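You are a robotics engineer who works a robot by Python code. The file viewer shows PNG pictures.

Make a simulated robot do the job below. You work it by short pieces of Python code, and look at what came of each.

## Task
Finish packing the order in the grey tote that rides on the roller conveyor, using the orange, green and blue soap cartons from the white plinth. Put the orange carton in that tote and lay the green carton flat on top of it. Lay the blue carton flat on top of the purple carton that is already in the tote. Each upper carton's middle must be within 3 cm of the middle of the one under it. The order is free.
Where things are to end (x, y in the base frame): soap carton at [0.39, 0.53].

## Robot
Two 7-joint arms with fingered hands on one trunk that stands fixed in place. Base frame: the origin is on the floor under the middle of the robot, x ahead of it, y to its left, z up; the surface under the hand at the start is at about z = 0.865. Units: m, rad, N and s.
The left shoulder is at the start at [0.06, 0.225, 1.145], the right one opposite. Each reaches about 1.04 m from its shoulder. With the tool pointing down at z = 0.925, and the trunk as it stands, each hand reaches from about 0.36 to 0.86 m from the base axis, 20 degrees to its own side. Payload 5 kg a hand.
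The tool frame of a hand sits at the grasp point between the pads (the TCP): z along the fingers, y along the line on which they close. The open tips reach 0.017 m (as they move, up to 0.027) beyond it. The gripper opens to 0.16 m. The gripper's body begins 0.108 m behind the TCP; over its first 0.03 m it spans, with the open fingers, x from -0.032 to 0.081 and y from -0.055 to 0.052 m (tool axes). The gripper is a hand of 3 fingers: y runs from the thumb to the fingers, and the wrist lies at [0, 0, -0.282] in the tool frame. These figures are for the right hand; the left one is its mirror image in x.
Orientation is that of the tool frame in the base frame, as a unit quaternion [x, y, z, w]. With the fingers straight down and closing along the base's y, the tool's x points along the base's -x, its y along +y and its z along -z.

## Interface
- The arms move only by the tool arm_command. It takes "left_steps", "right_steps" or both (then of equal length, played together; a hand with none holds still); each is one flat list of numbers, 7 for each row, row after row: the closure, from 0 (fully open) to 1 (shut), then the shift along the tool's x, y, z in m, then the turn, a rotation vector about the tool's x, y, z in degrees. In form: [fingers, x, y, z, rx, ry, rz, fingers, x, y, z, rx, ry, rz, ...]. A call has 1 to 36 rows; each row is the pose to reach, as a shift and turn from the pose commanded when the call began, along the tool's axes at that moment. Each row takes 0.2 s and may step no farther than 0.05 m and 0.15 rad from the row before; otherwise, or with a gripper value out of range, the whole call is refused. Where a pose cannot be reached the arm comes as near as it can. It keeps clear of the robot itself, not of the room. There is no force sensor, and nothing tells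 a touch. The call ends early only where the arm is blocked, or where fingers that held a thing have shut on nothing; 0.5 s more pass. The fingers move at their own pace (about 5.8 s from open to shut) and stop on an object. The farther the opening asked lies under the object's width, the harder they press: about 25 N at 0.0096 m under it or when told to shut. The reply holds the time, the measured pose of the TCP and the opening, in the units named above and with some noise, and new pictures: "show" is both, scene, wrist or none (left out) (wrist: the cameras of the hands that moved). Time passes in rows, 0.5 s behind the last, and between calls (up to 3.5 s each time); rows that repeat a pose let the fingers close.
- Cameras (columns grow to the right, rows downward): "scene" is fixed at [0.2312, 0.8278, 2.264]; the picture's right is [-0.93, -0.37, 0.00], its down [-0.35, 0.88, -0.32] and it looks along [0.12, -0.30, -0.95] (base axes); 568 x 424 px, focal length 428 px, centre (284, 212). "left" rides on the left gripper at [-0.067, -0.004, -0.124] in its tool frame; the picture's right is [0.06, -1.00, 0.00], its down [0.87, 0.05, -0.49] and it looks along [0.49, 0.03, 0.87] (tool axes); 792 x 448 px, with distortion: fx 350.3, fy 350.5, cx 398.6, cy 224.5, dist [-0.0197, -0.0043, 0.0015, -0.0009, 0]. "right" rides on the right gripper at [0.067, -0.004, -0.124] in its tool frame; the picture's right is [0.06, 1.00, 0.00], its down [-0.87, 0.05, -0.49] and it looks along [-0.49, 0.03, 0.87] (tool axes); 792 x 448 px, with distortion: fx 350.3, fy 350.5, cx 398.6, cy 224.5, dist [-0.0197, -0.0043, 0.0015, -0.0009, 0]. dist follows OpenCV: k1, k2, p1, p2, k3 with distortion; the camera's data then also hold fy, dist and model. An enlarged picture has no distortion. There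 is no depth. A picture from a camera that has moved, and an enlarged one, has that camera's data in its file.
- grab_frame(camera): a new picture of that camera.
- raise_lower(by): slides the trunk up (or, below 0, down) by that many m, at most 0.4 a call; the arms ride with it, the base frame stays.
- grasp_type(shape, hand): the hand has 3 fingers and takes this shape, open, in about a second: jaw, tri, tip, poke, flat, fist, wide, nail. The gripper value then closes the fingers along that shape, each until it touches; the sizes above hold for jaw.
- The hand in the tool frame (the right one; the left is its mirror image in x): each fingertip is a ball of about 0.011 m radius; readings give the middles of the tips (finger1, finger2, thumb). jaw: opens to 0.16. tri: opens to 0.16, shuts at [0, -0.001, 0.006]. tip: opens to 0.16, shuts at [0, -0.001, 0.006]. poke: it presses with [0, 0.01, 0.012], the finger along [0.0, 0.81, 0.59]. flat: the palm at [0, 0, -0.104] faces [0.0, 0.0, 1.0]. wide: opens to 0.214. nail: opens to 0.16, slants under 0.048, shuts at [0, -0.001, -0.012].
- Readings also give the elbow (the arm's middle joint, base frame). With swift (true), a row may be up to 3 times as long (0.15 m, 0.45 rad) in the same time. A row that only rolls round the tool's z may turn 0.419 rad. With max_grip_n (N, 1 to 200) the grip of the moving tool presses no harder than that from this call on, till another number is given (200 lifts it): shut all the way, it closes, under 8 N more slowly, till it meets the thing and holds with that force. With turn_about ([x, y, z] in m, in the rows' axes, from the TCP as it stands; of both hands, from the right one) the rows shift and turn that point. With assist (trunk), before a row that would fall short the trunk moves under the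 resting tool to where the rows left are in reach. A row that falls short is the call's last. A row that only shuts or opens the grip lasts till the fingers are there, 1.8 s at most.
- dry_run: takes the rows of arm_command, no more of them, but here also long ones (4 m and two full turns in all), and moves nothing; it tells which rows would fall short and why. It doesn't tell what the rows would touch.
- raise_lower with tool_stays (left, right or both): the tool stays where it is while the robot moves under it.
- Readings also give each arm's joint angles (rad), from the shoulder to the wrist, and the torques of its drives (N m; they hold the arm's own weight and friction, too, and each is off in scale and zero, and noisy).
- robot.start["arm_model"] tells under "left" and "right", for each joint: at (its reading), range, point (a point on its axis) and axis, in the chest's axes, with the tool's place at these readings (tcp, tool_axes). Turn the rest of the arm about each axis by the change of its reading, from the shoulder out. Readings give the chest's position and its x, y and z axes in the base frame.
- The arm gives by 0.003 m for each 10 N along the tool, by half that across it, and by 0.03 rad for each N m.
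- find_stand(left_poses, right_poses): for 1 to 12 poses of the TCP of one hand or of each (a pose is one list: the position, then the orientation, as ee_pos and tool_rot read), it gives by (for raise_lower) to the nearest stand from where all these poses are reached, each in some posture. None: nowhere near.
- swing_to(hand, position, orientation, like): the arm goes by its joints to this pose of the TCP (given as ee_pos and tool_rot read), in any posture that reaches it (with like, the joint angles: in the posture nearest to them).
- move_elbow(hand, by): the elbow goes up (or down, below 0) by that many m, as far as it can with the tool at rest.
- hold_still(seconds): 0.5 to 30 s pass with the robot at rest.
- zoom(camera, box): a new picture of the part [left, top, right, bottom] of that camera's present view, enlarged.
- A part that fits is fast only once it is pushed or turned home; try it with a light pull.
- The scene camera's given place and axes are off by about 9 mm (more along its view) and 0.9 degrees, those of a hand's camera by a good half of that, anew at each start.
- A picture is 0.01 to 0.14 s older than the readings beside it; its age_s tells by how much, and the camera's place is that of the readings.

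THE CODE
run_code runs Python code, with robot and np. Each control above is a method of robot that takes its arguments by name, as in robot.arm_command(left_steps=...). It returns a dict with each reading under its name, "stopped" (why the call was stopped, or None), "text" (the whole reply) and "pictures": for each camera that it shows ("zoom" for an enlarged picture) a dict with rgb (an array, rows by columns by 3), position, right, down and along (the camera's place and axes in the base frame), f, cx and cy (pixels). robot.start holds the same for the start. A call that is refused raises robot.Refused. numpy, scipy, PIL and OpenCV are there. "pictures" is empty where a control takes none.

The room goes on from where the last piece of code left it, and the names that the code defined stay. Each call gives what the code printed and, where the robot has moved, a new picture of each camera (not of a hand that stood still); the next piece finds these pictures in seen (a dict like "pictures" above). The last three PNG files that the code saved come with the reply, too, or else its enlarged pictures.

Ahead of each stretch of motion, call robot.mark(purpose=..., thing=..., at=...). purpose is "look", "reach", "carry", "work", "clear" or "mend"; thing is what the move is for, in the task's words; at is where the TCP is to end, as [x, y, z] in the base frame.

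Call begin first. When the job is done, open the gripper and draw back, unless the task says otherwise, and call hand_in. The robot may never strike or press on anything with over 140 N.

Request:
begin()

```text
The code runs in /workdir/runs/start0.
time_s: 0.0
left_ee_pos: [0.4638, 0.5729, 1.1494]
left_tool_rot: [0.0, 1.0, 0.0, 0.0]
left_width: 0.16
left_shape: jaw
left_fingertips: [[-0.0147, 0.0907, 0.006], [0.015, 0.0909, 0.0063], [-0.0003, -0.0925, 0.0054]]
left_joint angles: [0.419, 0.176, -0.115, 1.508, -0.742, 1.532, 0.649]
left_joint torques: [-6.31, -18.67, 3.47, -9.55, 0.07, 0.01, 0.08]
left_elbow: [0.1555, 0.4026, 1.4968]
right_ee_pos: [0.6156, -0.0321, 1.0785]
right_tool_rot: [0.001, 1.0, 0.0, -0.001]
right_width: 0.16
right_shape: jaw
right_fingertips: [[0.0151, 0.0896, 0.0071], [-0.0155, 0.0895, 0.0073], [0.0002, -0.0924, 0.006]]
right_joint angles: [-0.543, 0.703, -0.18, 1.414, -0.62, 1.396, -1.468]
right_joint torques: [-10.4, -26.71, 3.08, -9.49, 0.12, 0.07, -0.21]
right_elbow: [0.3144, -0.1875, 1.4611]
trunk travel left (down, up): [-0.533, 0.057]
chest position: [0.0019, 0.0009, 1.1451]
chest axes: [[1.0, 0.0, -0.0001], [0.0, 1.0, -0.0001], [0.0001, 0.0001, 1.0]]
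at 0 s; pictures: scene, right, left
```

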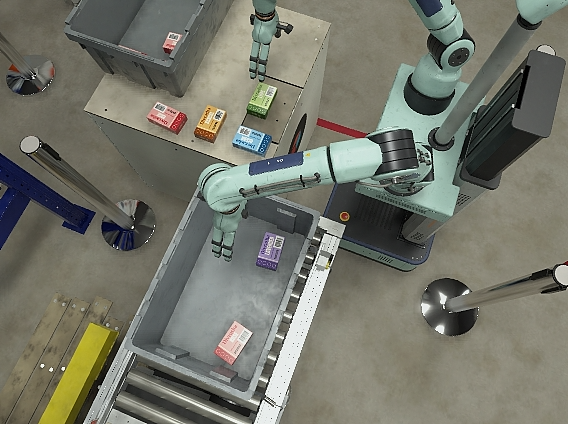

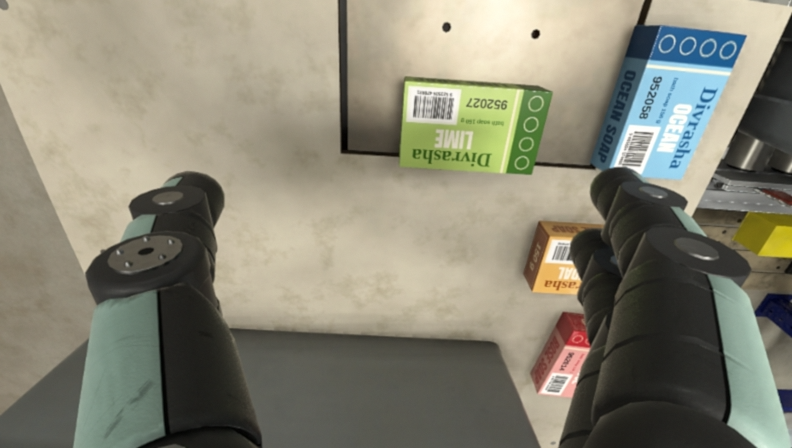

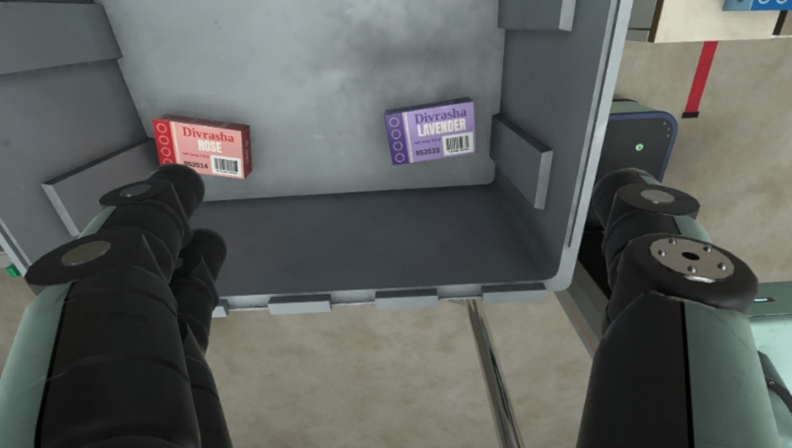

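```python
import json, os
from PIL import Image
S=robot.start
for k,v in S.items():
    if k not in('pictures','text'): print(k,v)
for c,p in S['pictures'].items():
    print(c,{k:v for k,v in p.items() if k!='rgb'})
z1=robot.zoom(camera='scene',box=[130,60,300,180])
z2=robot.zoom(camera='scene',box=[110,170,360,420])
print({k:v for k,v in z1['pictures']['zoom'].items() if k!='rgb'}, z1['pictures']['zoom']['rgb'].shape)
print({k:v for k,v in z2['pictures']['zoom'].items() if k!='rgb'}, z2['pictures']['zoom']['rgb'].shape)
```

```text
stopped None
time_s 0.0
left_ee_pos [0.4638, 0.5729, 1.1494]
left_tool_rot [0.0, 1.0, 0.0, 0.0]
left_width 0.16
left_shape jaw
left_fingertips [[-0.0147, 0.0907, 0.006], [0.015, 0.0909, 0.0063], [-0.0003, -0.0925, 0.0054]]
left_joint angles [0.419, 0.176, -0.115, 1.508, -0.742, 1.532, 0.649]
left_joint torques [-6.31, -18.67, 3.47, -9.55, 0.07, 0.01, 0.08]
left_elbow [0.1555, 0.4026, 1.4968]
right_ee_pos [0.6156, -0.0321, 1.0785]
right_tool_rot [0.001, 1.0, 0.0, -0.001]
right_width 0.16
right_shape jaw
right_fingertips [[0.0151, 0.0896, 0.0071], [-0.0155, 0.0895, 0.0073], [0.0002, -0.0924, 0.006]]
right_joint angles [-0.543, 0.703, -0.18, 1.414, -0.62, 1.396, -1.468]
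right_joint torques [-10.4, -26.71, 3.08, -9.49, 0.12, 0.07, -0.21]
right_elbow [0.3144, -0.1875, 1.4611]
trunk travel left (down, up) [-0.533, 0.057]
chest position [0.0019, 0.0009, 1.1451]
chest axes [[1.0, 0.0, -0.0001], [0.0, 1.0, -0.0001], [0.0001, 0.0001, 1.0]]
arm_model {'left': {'at': [0.4187, 0.17575, -0.11502, 1.50796, -0.74107, 1.5331, 0.64961], 'range': [[-2.25147, 2.25147], [-1.46608, 2.05949], [-2.56563, 2.56563], [0.03491, 2.56563], [-2.86234, 2.86234], [-2.86234, 2.86234], [-3.00197, 3.00197]], 'point': [[0.0599, 0.1661, -0.1603], [0.0599, 0.2247, 0.0001], [0.0792, 0.2734, 0.1086], [0.157, 0.4031, 0.3488], [0.2579, 0.4672, 0.3531], [0.4634, 0.5722, 0.2863], [0.4634, 0.5722, 0.2163]], 'axis': [[-0.0001, 0.3428, 0.9394], [-0.4066, 0.8582, -0.3132], [-0.1598, -0.4043, -0.9006], [-0.5071, 0.8163, -0.2765], [-0.8553, -0.4371, 0.2783], [-0.6897, 0.5237, 0.5002], [-0.0001, -0.0002, 1.0]], 'slides': [False, False, False, False, False, False, False], 'tcp': [0.4634, 0.5723, 0.0045], 'tool_axes': [[-1.0, 0.0, -0.0001], [0.0, 1.0, 0.0002], [0.0001, 0.0002, -1.0]]}, 'right': {'at': [-0.54297, 0.70302, -0.17907, 1.41372, -0.62012, 1.39557, -1.46852], 'range': [[-2.25147, 2.25147], [-1.46608, 2.05949], [-2.56563, 2.56563], [0.03491, 2.56563], [-2.86234, 2.86234], [-2.86234, 2.86234], [-3.00197, 3.00197]], 'point': [[0.0599, -0.1664, -0.1604], [0.0599, -0.225, 0.0001], [0.1266, -0.2187, 0.1002], [0.3108, -0.187, 0.3138], [0.4195, -0.1377, 0.3059], [0.6147, -0.0315, 0.2145], [0.6147, -0.0315, 0.1445]], 'axis': [[0.0001, 0.343, -0.9393], [-0.5167, 0.8043, 0.2937], [0.5535, 0.052, 0.8312], [-0.392, 0.8969, 0.2049], [0.8124, 0.4419, -0.3804], [-0.0871, 0.8618, -0.4998], [0.0004, 0.0005, -1.0]], 'slides': [False, False, False, False, False, False, False], 'tcp': [0.6148, -0.0314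, -0.0672], 'tool_axes': [[-1.0, 0.0012, -0.0004], [0.0012, 1.0, 0.0005], [0.0004, 0.0005, -1.0]]}}
scene {'position': array([0.2312, 0.8278, 2.264 ]), 'right': array([-0.9301, -0.3674,  0.    ]), 'down': array([-0.348 ,  0.881 , -0.3204]), 'along': array([ 0.1177, -0.2979, -0.9473]), 'f': 427.8, 'cx': 284.0, 'cy': 212.0, 'age_s': 0.031}
right {'position': array([ 0.5479, -0.0354,  1.2015]), 'right': array([-0.0626,  0.998 ,  0.0019]), 'down': array([0.8684, 0.0535, 0.493 ]), 'along': array([ 0.492 ,  0.0326, -0.87  ]), 'f': 350.3, 'cx': 398.6, 'cy': 224.5, 'fy': 350.5, 'dist': array([-0.0197, -0.0043,  0.0015, -0.0009,  0.    ]), 'model': 'radial', 'age_s': 0.05}
left {'position': array([0.531 , 0.5686, 1.2737]), 'right': array([-6.220e-02, -9.981e-01, -2.000e-04]), 'down': array([-0.8687,  0.0541,  0.4923]), 'along': array([-0.4914,  0.0308, -0.8704]), 'f': 350.3, 'cx': 398.6, 'cy': 224.5, 'fy': 350.5, 'dist': array([-0.0197, -0.0043,  0.0015, -0.0009,  0.    ]), 'model': 'radial', 'age_s': 0.024}
{'position': array([0.2312, 0.8278, 2.264 ]), 'right': array([-0.9301, -0.3674,  0.    ]), 'down': array([-0.348 ,  0.881 , -0.3204]), 'along': array([ 0.1177, -0.2979, -0.9473]), 'f': 1429.3, 'cx': 514.5, 'cy': 519.4, 'age_s': 0.031} (424, 568, 3)
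{'position': array([0.2312, 0.8278, 2.264 ]), 'right': array([-0.9301, -0.3674,  0.    ]), 'down': array([-0.348 ,  0.881 , -0.3204]), 'along': array([ 0.1177, -0.2979, -0.9473]), 'f': 725.5, 'cx': 367.1, 'cy': 71.2, 'age_s': 0.031} (424, 568, 3)
at 0 s; pictures: 002_zoom.png, 003_zoom.png
```

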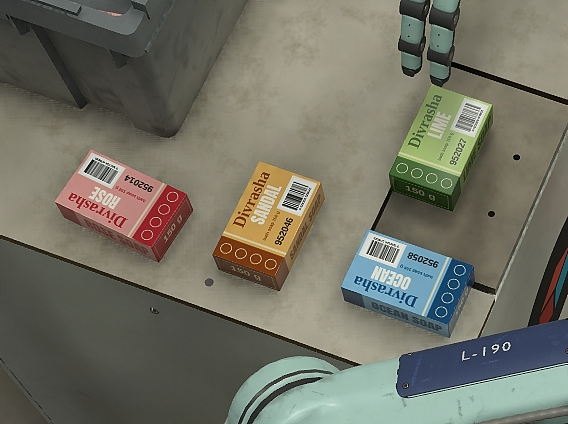

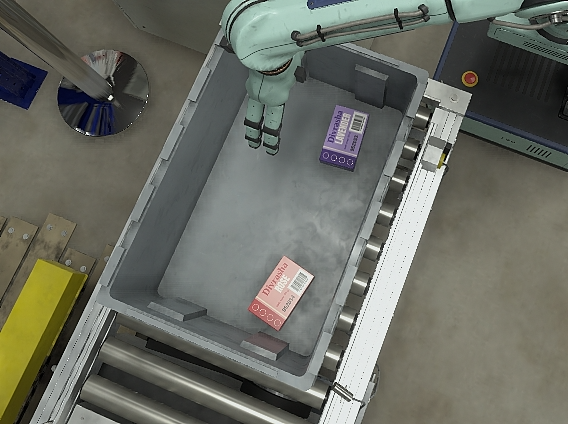

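```python
import cv2
Z={}
def zoom(name,cam,box,save=True):
    r=robot.zoom(camera=cam,box=box); p=r['pictures']['zoom']; Z[name]=p
    return p
def save(name,p,s=2):
    im=Image.fromarray(p['rgb'] if isinstance(p,dict) else p)
    im=im.resize((im.width*s,im.height*s),Image.LANCZOS); im.save(name+'.png')
zoom('s_gb','scene',[215,75,325,157]); save('s_gb',Z['s_gb'])
zoom('s_or','scene',[140,82,240,157]); save('s_or',Z['s_or'])
zoom('s_pu','scene',[220,212,320,287]); save('s_pu',Z['s_pu'])
for k in Z: print(k,{a:b for a,b in Z[k].items() if a in('f','cx','cy')})
```

```text
s_gb {'f': 2208.9, 'cx': 356.3, 'cy': 707.7}
s_or {'f': 2418.4, 'cx': 815.4, 'cy': 734.9}
s_pu {'f': 2418.4, 'cx': 363.1, 'cy': 0.0}
at 0 s; pictures: s_gb.png, s_or.png, s_pu.png
```

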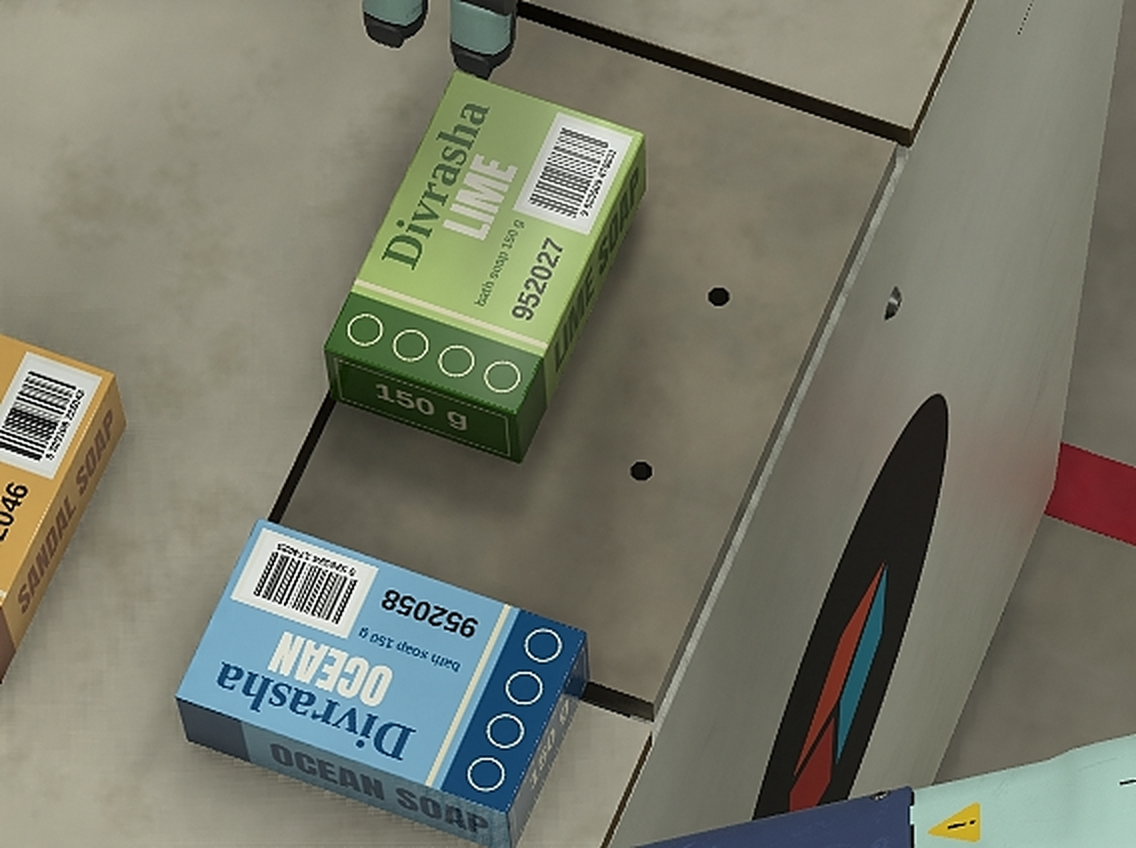

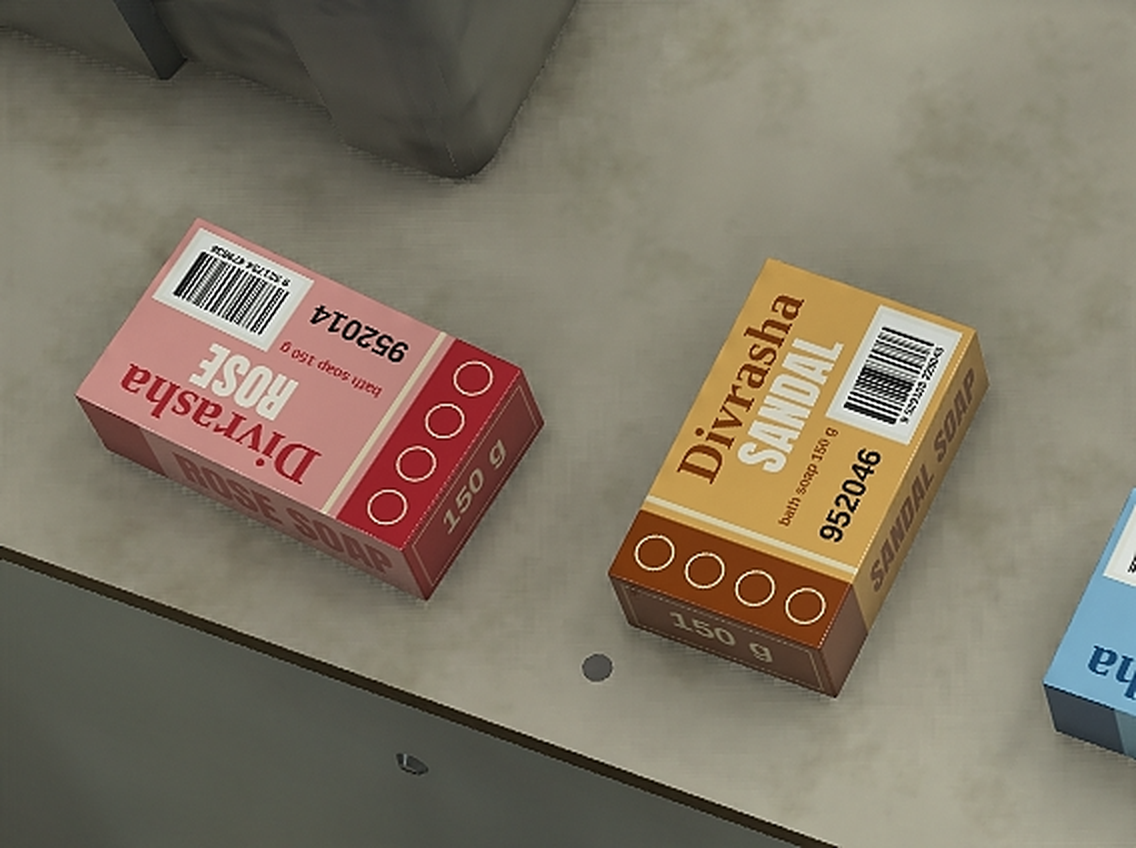

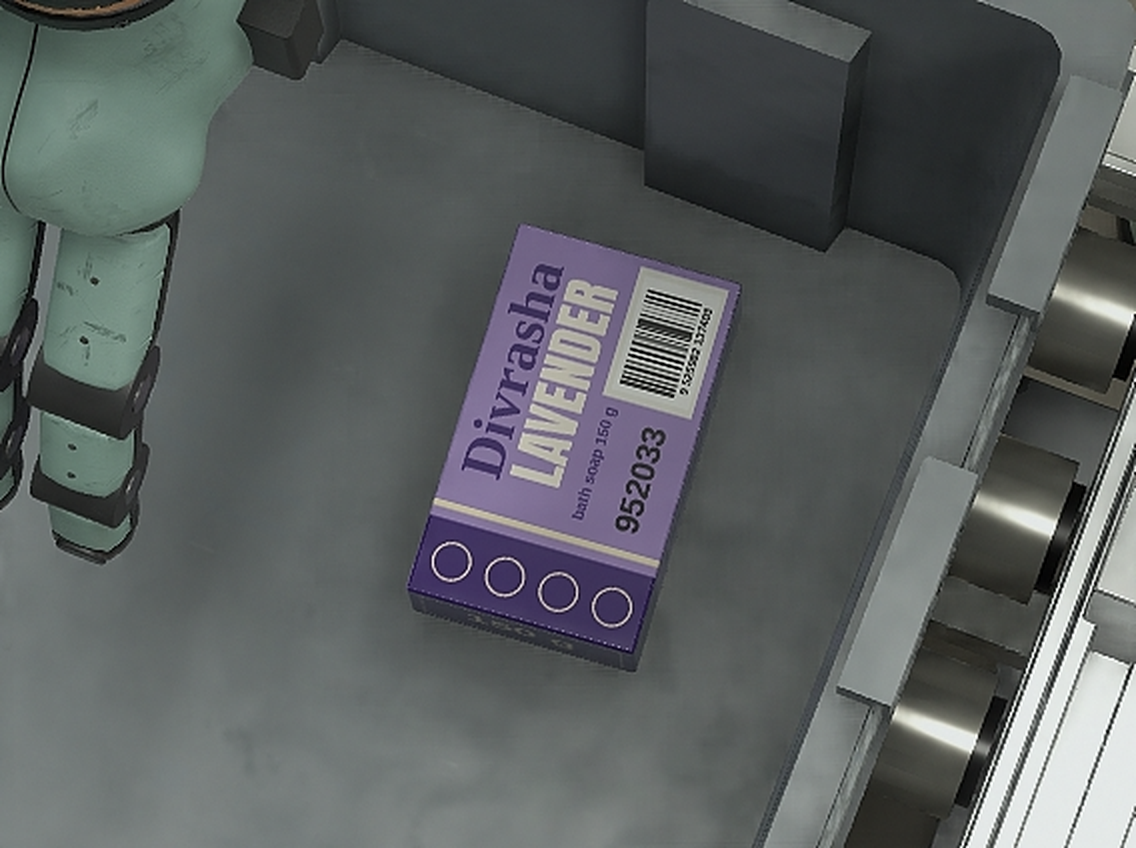

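```python
zoom('r_gb','right',[380,0,780,226]); save('r_gb',Z['r_gb'])
zoom('r_or','right',[440,190,700,337]); save('r_or',Z['r_or'])
zoom('l_pu','left',[330,70,570,206]); save('l_pu',Z['l_pu'])
for k in Z: print(k,{a:b for a,b in Z[k].items() if a in('f','cx','cy','position')},Z[k]['rgb'].shape)
```

```text
s_gb {'position': array([0.2312, 0.8278, 2.264 ]), 'f': 2208.9, 'cx': 356.3, 'cy': 707.7} (424, 568, 3)
s_or {'position': array([0.2312, 0.8278, 2.264 ]), 'f': 2418.4, 'cx': 815.4, 'cy': 734.9} (424, 568, 3)
s_pu {'position': array([0.2312, 0.8278, 2.264 ]), 'f': 2418.4, 'cx': 363.1, 'cy': 0.0} (424, 568, 3)
r_gb {'position': array([ 0.5479, -0.0354,  1.2015]), 'f': 654.3, 'cx': 36.6, 'cy': 444.3} (447, 792, 3)
r_or {'position': array([ 0.5479, -0.0354,  1.2015]), 'f': 1039.9, 'cx': -123.1, 'cy': 106.4} (447, 792, 3)
l_pu {'position': array([0.531 , 0.5686, 1.2737]), 'f': 1135.4, 'cx': 226.2, 'cy': 507.0} (447, 792, 3)
at 0 s; pictures: r_gb.png, r_or.png, l_pu.png
```

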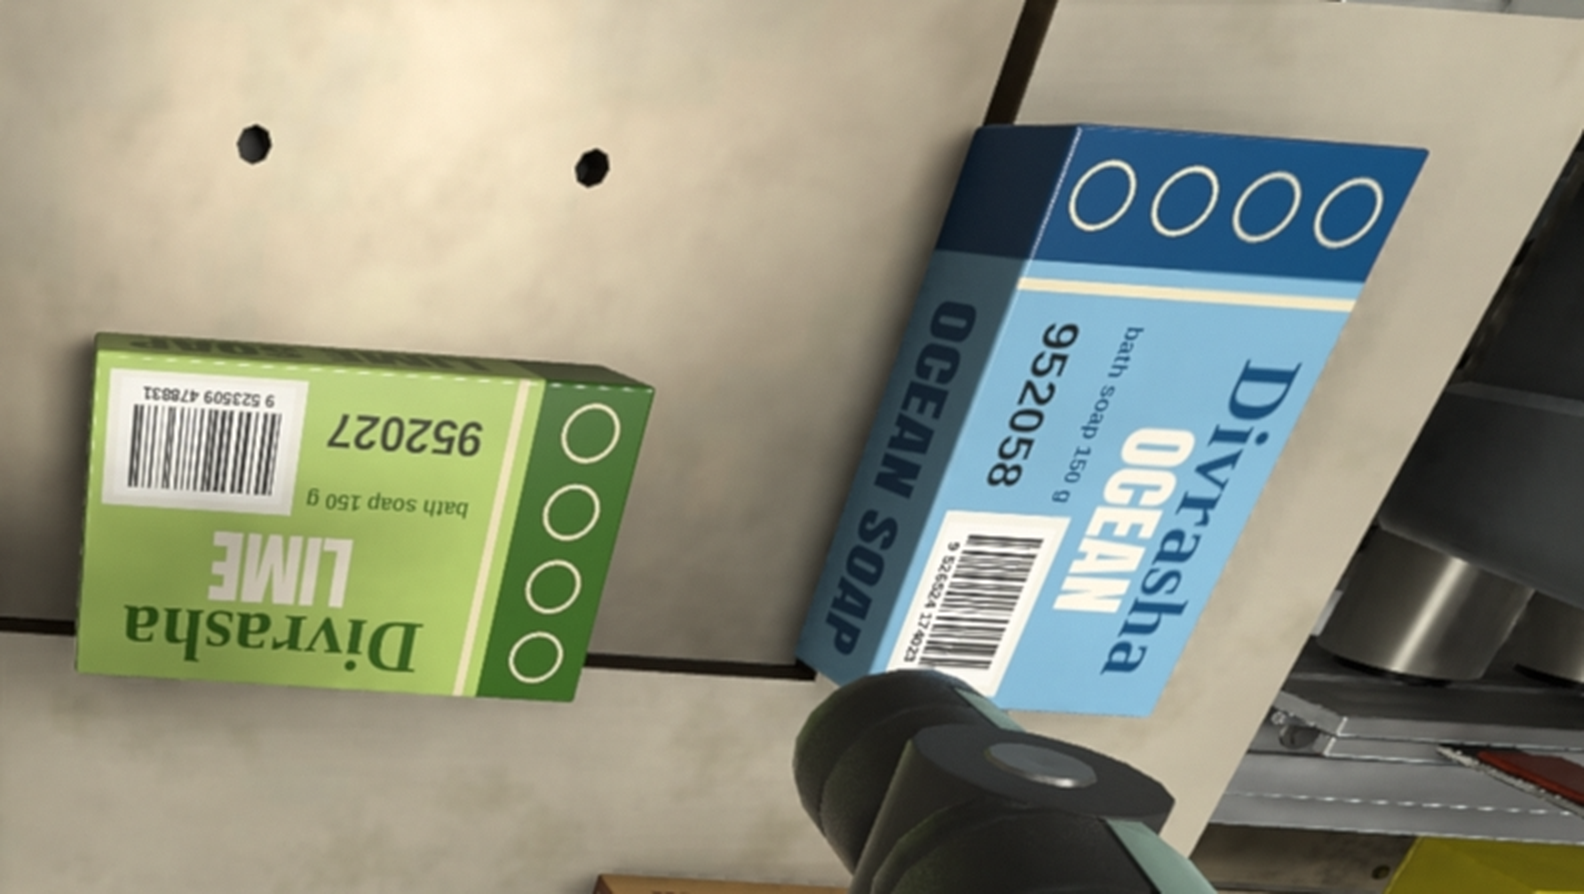

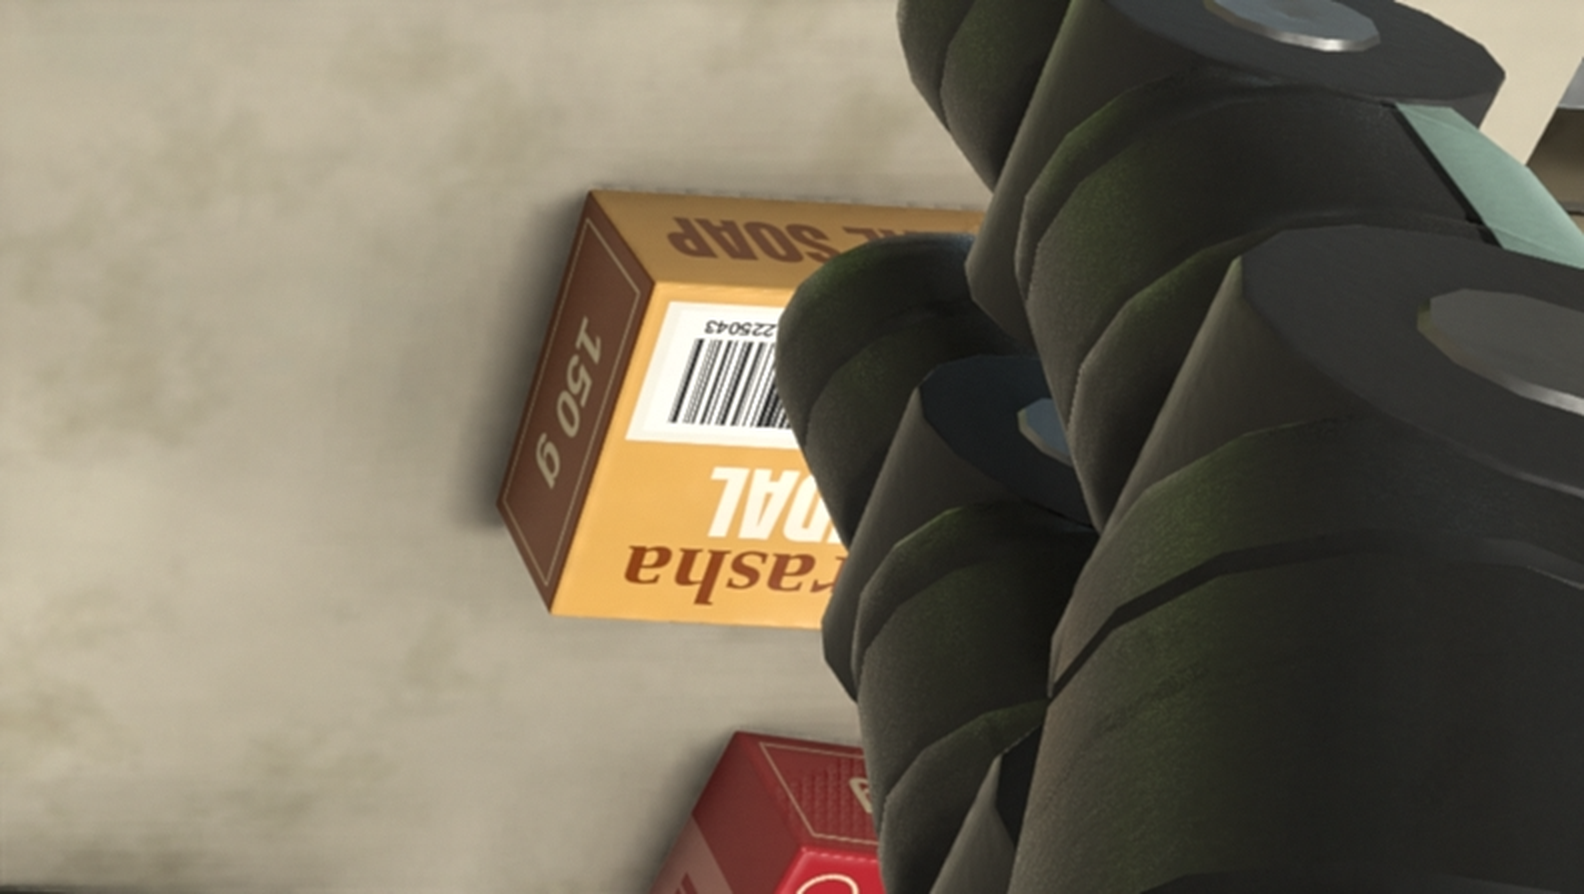

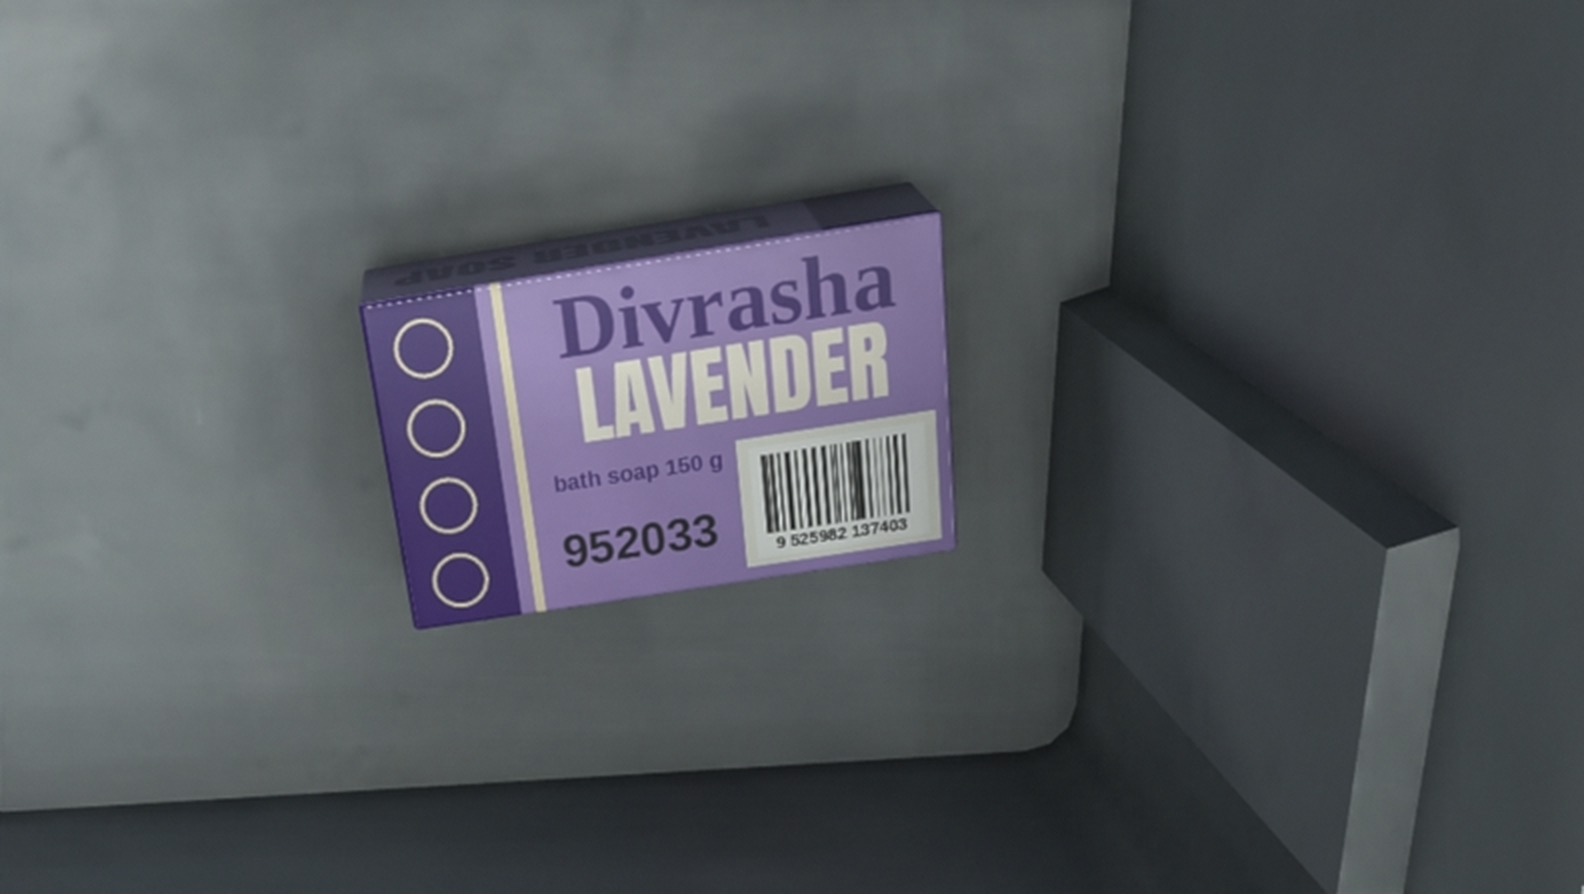

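```python
from scipy.optimize import least_squares
from scipy.spatial.transform import Rotation as Rot, Slerp
np.set_printoptions(precision=4,suppress=True,linewidth=160)
def camR(p): 
    M=np.stack([p['right'],p['down'],p['along']],1); u,s,vt=np.linalg.svd(M); return u@vt
CE={'scene':np.zeros(6),'left':np.zeros(6),'right':np.zeros(6)}
def campose(p,e):
    R=camR(p); return np.array(p['position'])+R@e[:3], R@Rot.from_rotvec(e[3:]).as_matrix()
def proj(p,X,e):
    t,R=campose(p,e); c=(np.atleast_2d(X)-t)@R
    x=c[:,0]/c[:,2]; y=c[:,1]/c[:,2]
    if 'dist' in p and p.get('dist') is not None:
        k1,k2,p1,p2,k3=p['dist']; r2=x*x+y*y; k=1+k1*r2+k2*r2*r2
        x,y=x*k+2*p1*x*y+p2*(r2+2*x*x), y*k+p1*(r2+2*y*y)+2*p2*x*y
    return np.stack([p['f']*x+p['cx'],p.get('fy',p['f'])*y+p['cy']],1)
def ray(p,uv,e):
    t,R=campose(p,e)
    if 'dist' in p and p.get('dist') is not None:
        K=np.array([[p['f'],0,p['cx']],[0,p.get('fy',p['f']),p['cy']],[0,0,1]])
        x,y=cv2.undistortPoints(np.array([[uv]],float),K,np.array(p['dist'],float))[0,0]
    else: x,y=(uv[0]-p['cx'])/p['f'],(uv[1]-p['cy'])/p['f']
    d=R@np.array([x,y,1]); return t,d/np.linalg.norm(d)
def onz(p,uv,z,e):
    t,d=ray(p,uv,e); return t+d*(z-t[2])/d[2]
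def tri(rays):
    A=np.zeros((3,3));b=np.zeros(3)
    for t,d in rays:
        M=np.eye(3)-np.outer(d,d);A+=M;b+=M@t
    X=np.linalg.solve(A,b); return X,[round(float(np.linalg.norm(np.cross(X-t,d))),4) for t,d in rays]
CAM={'s':'scene','l':'left','r':'right'}
obs={
('s_gb','green'):dict(TL=(325,349),TR=(457,72),BR=(644,134),BL=(518,415),TLb=(331,397),BLb=(521,462),BRb=(646,187)),
('r_gb','green'):dict(TL=(574,701),TR=(77,671),BR=(96,349),BL=(655,387),BRb=(97,333),BLb=(603,366)),
('s_gb','blue'):dict(TL=(508,812),TR=(177,697),BR=(258,520),BL=(587,630),TRb=(187,740),BLb=(590,675)),
('r_gb','blue'):dict(TL=(1428,150),TR=(1148,716),BL=(1080,124),BLb=(979,127),BRb=(797,660)),
('s_or','orange'):dict(TL=(609,573),TR=(769,259),BR=(976,331),BL=(820,649),TLb=(627,622),BLb=(836,697),BRb=(989,387)),
('r_or','orange'):dict(TR=(552,614),BR=(655,282),TRb=(497,505),BRb=(591,190)),
('s_or','rose'):dict(TL=(402,548),TR=(77,397),BR=(198,218),BL=(520,368),TRb=(106,452),TLb=(427,600),BLb=(544,424)),
('r_or','rose'):dict(BL=(806,846),BLb=(736,732)),
('s_pu','purple'):dict(TL=(407,589),TR=(521,224),BR=(741,283),BL=(635,652),TLb=(412,610),BLb=(635,671)),
('l_pu','purple'):dict(TL=(360,305),TR=(940,211),BR=(956,548),BL=(415,629),TLb=(365,272),TRb=(909,182)),
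}
def corner(n,pose,dim):
    x,y,zb,a=pose; L,W,H=dim
    u=(-1 if n[1]=='L' else 1)*L/2; v=(1 if n[0]=='T' else -1)*W/2
    return np.array([x+u*np.cos(a)-v*np.sin(a),y+u*np.sin(a)+v*np.cos(a),zb+(0 if n.endswith('b') else H)])
names=['green','blue','orange','rose','purple']
def unpack(v):
    ce={'scene':v[0:6],'left':v[6:12],'right':v[12:18]}; dim=v[18:21]
    P={n:v[21+4*i:25+4*i] for i,n in enumerate(names)}; return ce,dim,P
def res(v):
    ce,dim,P=unpack(v); r=[]
    for (im,n),d in obs.items():
        for c,uv in d.items():
            r+=list((proj(Z[im],corner(c,P[n],dim),ce[CAM[im[0]]])[0]-np.array(uv)/2)/0.8)
    r+=list(ce['scene'][:3]/np.array([.006,.006,.012]))+list(ce['scene'][3:]/.011)
    for k in('left','right'): r+=list(ce[k][:3]/.004)+list(ce[k][3:]/.007)
    r+=[(P['green'][2]-0.865)/0.004]
    for n in('blue','orange','rose'): r+=[(P[n][2]-P['green'][2])/0.0007]
    return np.array(r)
v0=np.r_[np.zeros(18),.115,.07,.04, .62,.03,.865,-1.57, .6,.18,.865,0, .75,.17,.865,-1.57, .9,.2,.865,0, .35,.5,.75,-1.57]
sol=least_squares(res,v0,x_scale=0.01); CE,DIM,P=unpack(sol.x)
cov=np.linalg.inv(sol.jac.T@sol.jac); sd=np.sqrt(np.diag(cov))
print(np.sqrt(np.mean(sol.fun**2)),np.abs(sol.fun).max()); print(CE,DIM)
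for i,n in enumerate(names): print(n,P[n],np.degrees(P[n][3]),sd[21+4*i:25+4*i])
zoom('s_tote','scene',[110,175,350,405]); save('s_tote',Z['s_tote'],3)
Z['l_0']=S['pictures']['left']; save('l_0',Z['l_0'],2)
Z['r_0']=S['pictures']['right']; Z['s_0']=S['pictures']['scene']; save('s_0',Z['s_0'],3)
```

```text
0.6997499312751103 3.0261731338504205
{'scene': array([ 0.0008,  0.006 ,  0.0025, -0.0082,  0.0032,  0.0058]), 'left': array([ 0.0008, -0.0005,  0.0008, -0.0012,  0.0037,  0.0015]), 'right': array([-0.0014,  0.0012,  0.0001,  0.0016,  0.0022,  0.0002])} [0.1223 0.0729 0.0327]
green [ 0.6226  0.0334  0.8666 -1.5695] -89.92775186261035 [0.0032 0.0034 0.003  0.0045]
blue [0.593  0.2017 0.8668 0.0052] 0.299427836168023 [0.003  0.003  0.003  0.0046]
orange [ 0.7607  0.1918  0.8658 -1.5712] -90.0242945063259 [0.0033 0.0032 0.003  0.0046]
rose [ 0.9179  0.2271  0.8668 -0.0986] -5.6471493779560475 [0.0039 0.0035 0.0031 0.0051]
purple [ 0.3951  0.5278  0.7475 -1.4768] -84.61331596371919 [0.0032 0.0034 0.0046 0.0045]
at 0 s; pictures: s_tote.png, l_0.png, s_0.png
```

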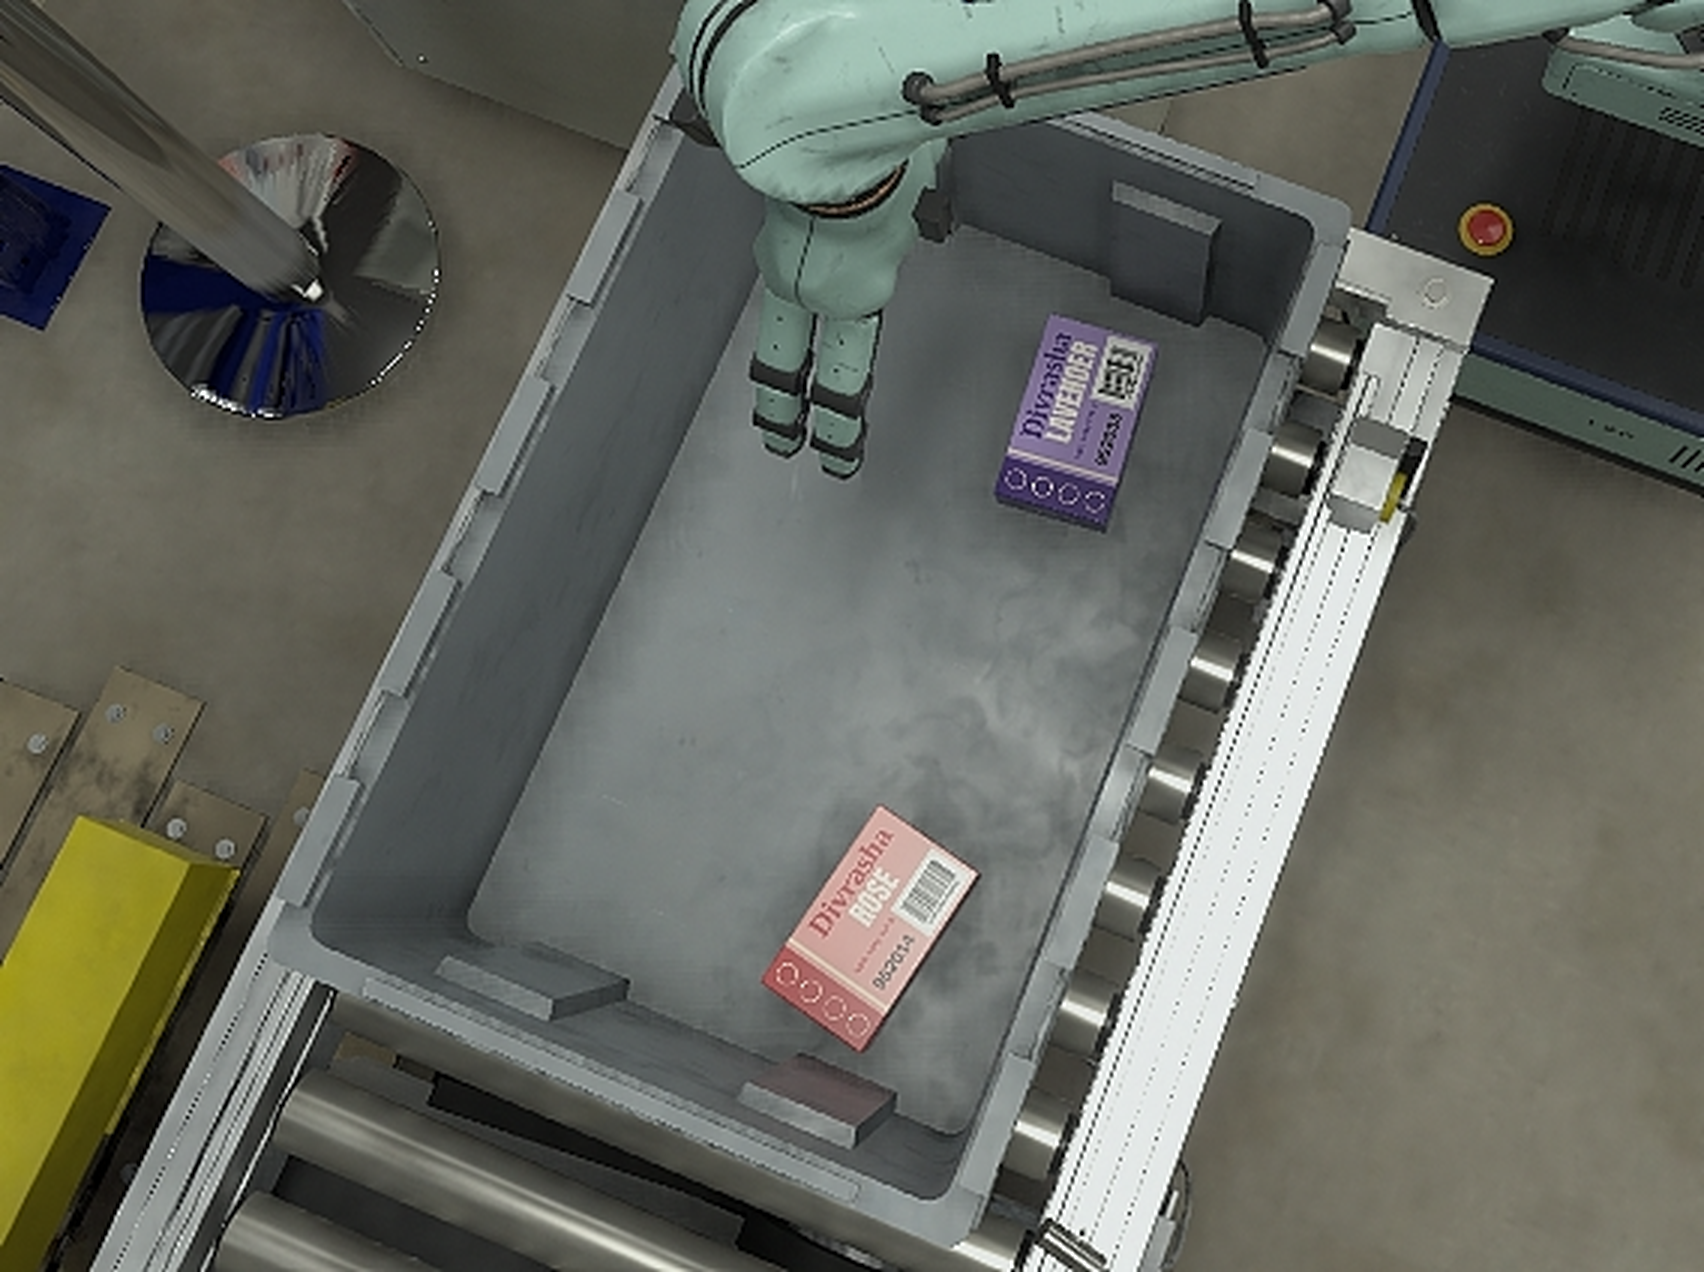

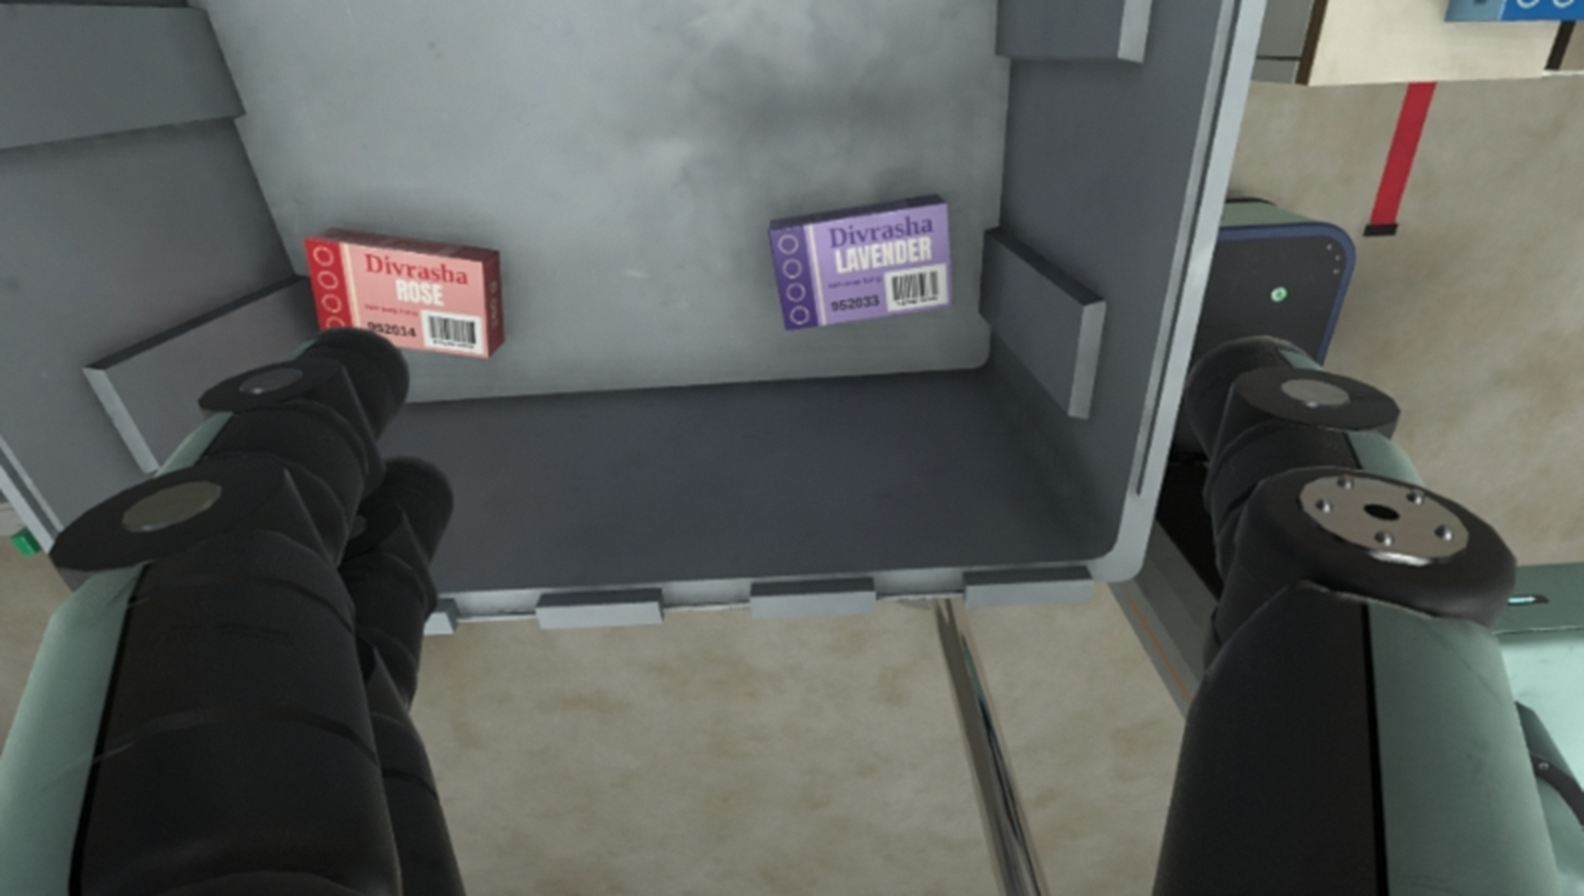

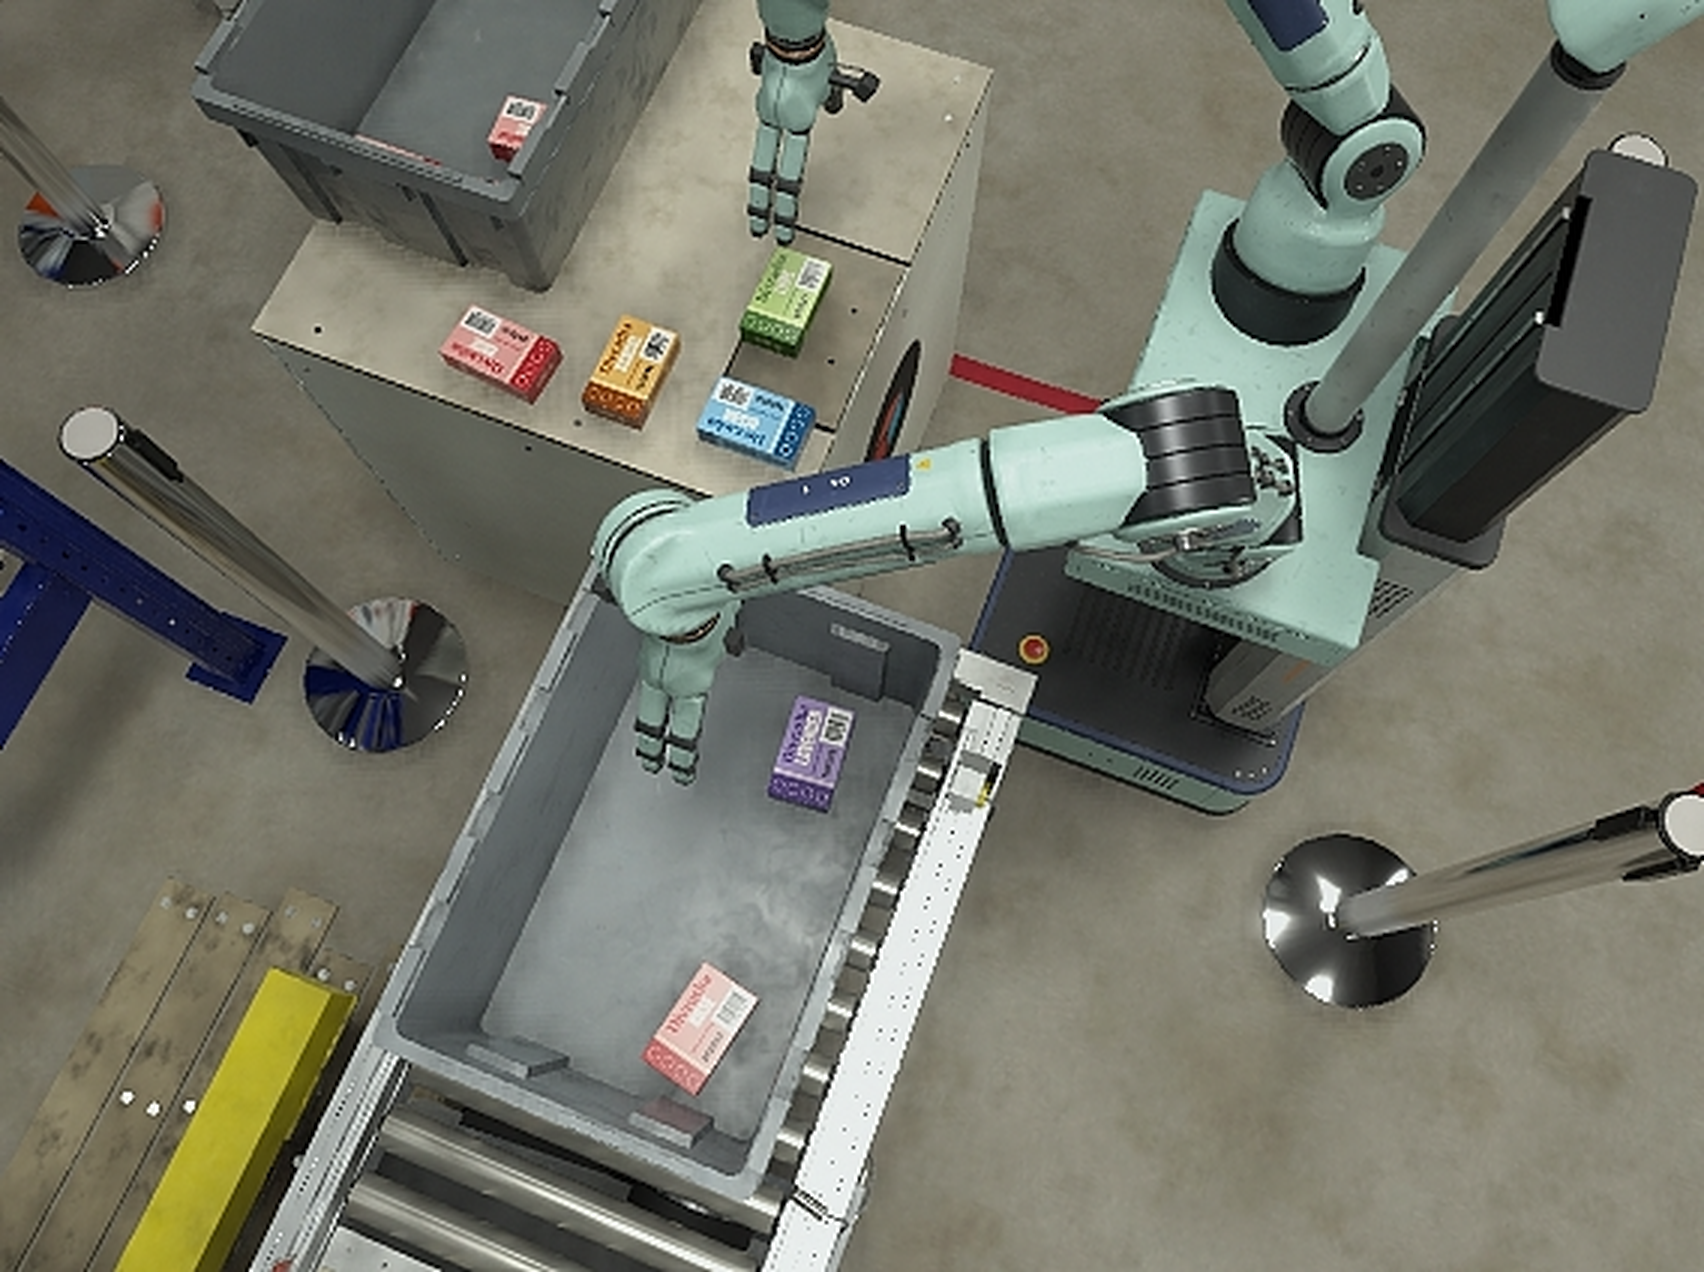

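```python
def R_(im,uv,s): return ray(Z[im],np.array(uv)/s,CE[CAM[im[0]]])
def O_(im,uv,s,z): return onz(Z[im],np.array(uv)/s,z,CE[CAM[im[0]]])
print('lug2',tri([R_('s_pu',(838,689),2),R_('l_0',(751,597),2)]),tri([R_('s_pu',(977,473),2),R_('l_0',(875,612),2)]))
print('lug1',tri([R_('s_pu',(987,294),2),R_('l_0',(966,585),2)]))
print('rib',tri([R_('s_pu',(851,63),2),R_('l_0',(1069,416),2)]),tri([R_('s_pu',(826,251),2),R_('l_pu',(1042,571),2)]),tri([R_('s_pu',(645,184),2),R_('l_pu',(1060,303),2)]))
print('rim inner corner',tri([R_('s_pu',(1050,35),2),R_('l_0',(1108,552),2)]))
for zz in(1.0,1.02):
  print(zz)
  for uv in[(1316,222),(940,1200),(312,930),(690,130),(1355,205),(965,1245),(268,950),(675,70),(1070,135),(1075,115)]: print(uv,O_('s_tote',uv,3,zz))
print('floor')
for uv in[(1270,342),(965,1135),(468,925),(755,262),(960,225),(880,806),(980,872),(862,1051),(762,982)]: print(uv,O_('s_tote',uv,3,.7475))
print('plinth')
for uv in[(252,328),(992,68),(822,470),(700,495),(545,290),(320,222)]: print(uv,O_('s_0',uv,3,.866))
for zz in(1.1,1.15,1.2): print('tote2 rim',O_('s_0',(515,215),3,zz),O_('s_0',(193,92),3,zz),O_('s_0',(625,0),3,zz))
print(O_('r_0',(497,343),1,.866),O_('r_0',(230,329),1,.866))
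zoom('s_t2','scene',[50,0,310,130]); save('s_t2',Z['s_t2'],3)
zoom('s_rh','scene',[220,0,330,85]); save('s_rh',Z['s_rh'],2)
```

```text
lug2 (array([0.2812, 0.608 , 0.9874]), [0.0013, 0.0013]) (array([0.2675, 0.5414, 0.9892]), [0.0003, 0.0003])
lug1 (array([0.2822, 0.4935, 0.9881]), [0.0005, 0.0005])
rib (array([0.3454, 0.4262, 0.9248]), [0.0005, 0.0005]) (array([0.3459, 0.4353, 0.7464]), [0.0001, 0.0001]) (array([0.4088, 0.4354, 0.7462]), [0.0001, 0.0001])
rim inner corner (array([0.2918, 0.416 , 0.9792]), [0.0005, 0.0005])
1.0
(1316, 222) [0.2871 0.421  1.    ]
(940, 1200) [0.2873 0.9635 1.    ]
(312, 930) [0.6345 0.9618 1.    ]
(690, 130) [0.6363 0.4978 1.    ]
(1355, 205) [0.2701 0.4037 1.    ]
(965, 1245) [0.268  0.9779 1.    ]
(268, 950) [0.6508 0.9785 1.    ]
(675, 70) [0.6595 0.4677 1.    ]
(1070, 135) [0.4345 0.4228 1.    ]
(1075, 115) [0.4364 0.4105 1.    ]
1.02
(1316, 222) [0.2862 0.4276 1.02  ]
(940, 1200) [0.2864 0.9614 1.02  ]
(312, 930) [0.6281 0.9597 1.02  ]
(690, 130) [0.6298 0.5031 1.02  ]
(1355, 205) [0.2695 0.4105 1.02  ]
(965, 1245) [0.2674 0.9756 1.02  ]
(268, 950) [0.6441 0.9762 1.02  ]
(675, 70) [0.6527 0.4735 1.02  ]
(1070, 135) [0.4313 0.4293 1.02  ]
(1075, 115) [0.4331 0.4172 1.02  ]
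floor
(1270, 342) [0.2987 0.4279 0.7475]
(965, 1135) [0.299  0.9515 0.7475]
(468, 925) [0.6283 0.9507 0.7475]
(755, 262) [0.6384 0.5005 0.7475]
(960, 225) [0.5208 0.427  0.7475]
(880, 806) [0.4214 0.7947 0.7475]
(980, 872) [0.3484 0.8087 0.7475]
(862, 1051) [0.3749 0.9303 0.7475]
(762, 982) [0.4472 0.916  0.7475]
plinth
(252, 328) [1.2321 0.2979 0.866 ]
(992, 68) [ 0.5073 -0.4102  0.866 ]
(822, 470) [0.5017 0.2222 0.866 ]
(700, 495) [0.6245 0.3048 0.866 ]
(545, 290) [0.9169 0.1171 0.866 ]
(320, 222) [1.2282 0.1302 0.866 ]
tote2 rim [0.871  0.1651 1.1   ] [1.2726 0.1491 1.1   ] [ 0.8807 -0.1405  1.1   ]
tote2 rim [0.8433 0.1938 1.15  ] [1.2276 0.1785 1.15  ] [ 0.8526 -0.0986  1.15  ]
tote2 rim [0.8156 0.2226 1.2   ] [1.1826 0.2079 1.2   ] [ 0.8245 -0.0566  1.2   ]
[0.9157 0.123  0.866 ] [ 0.9108 -0.2367  0.866 ]
at 0 s; pictures: s_t2.png, s_rh.png
```

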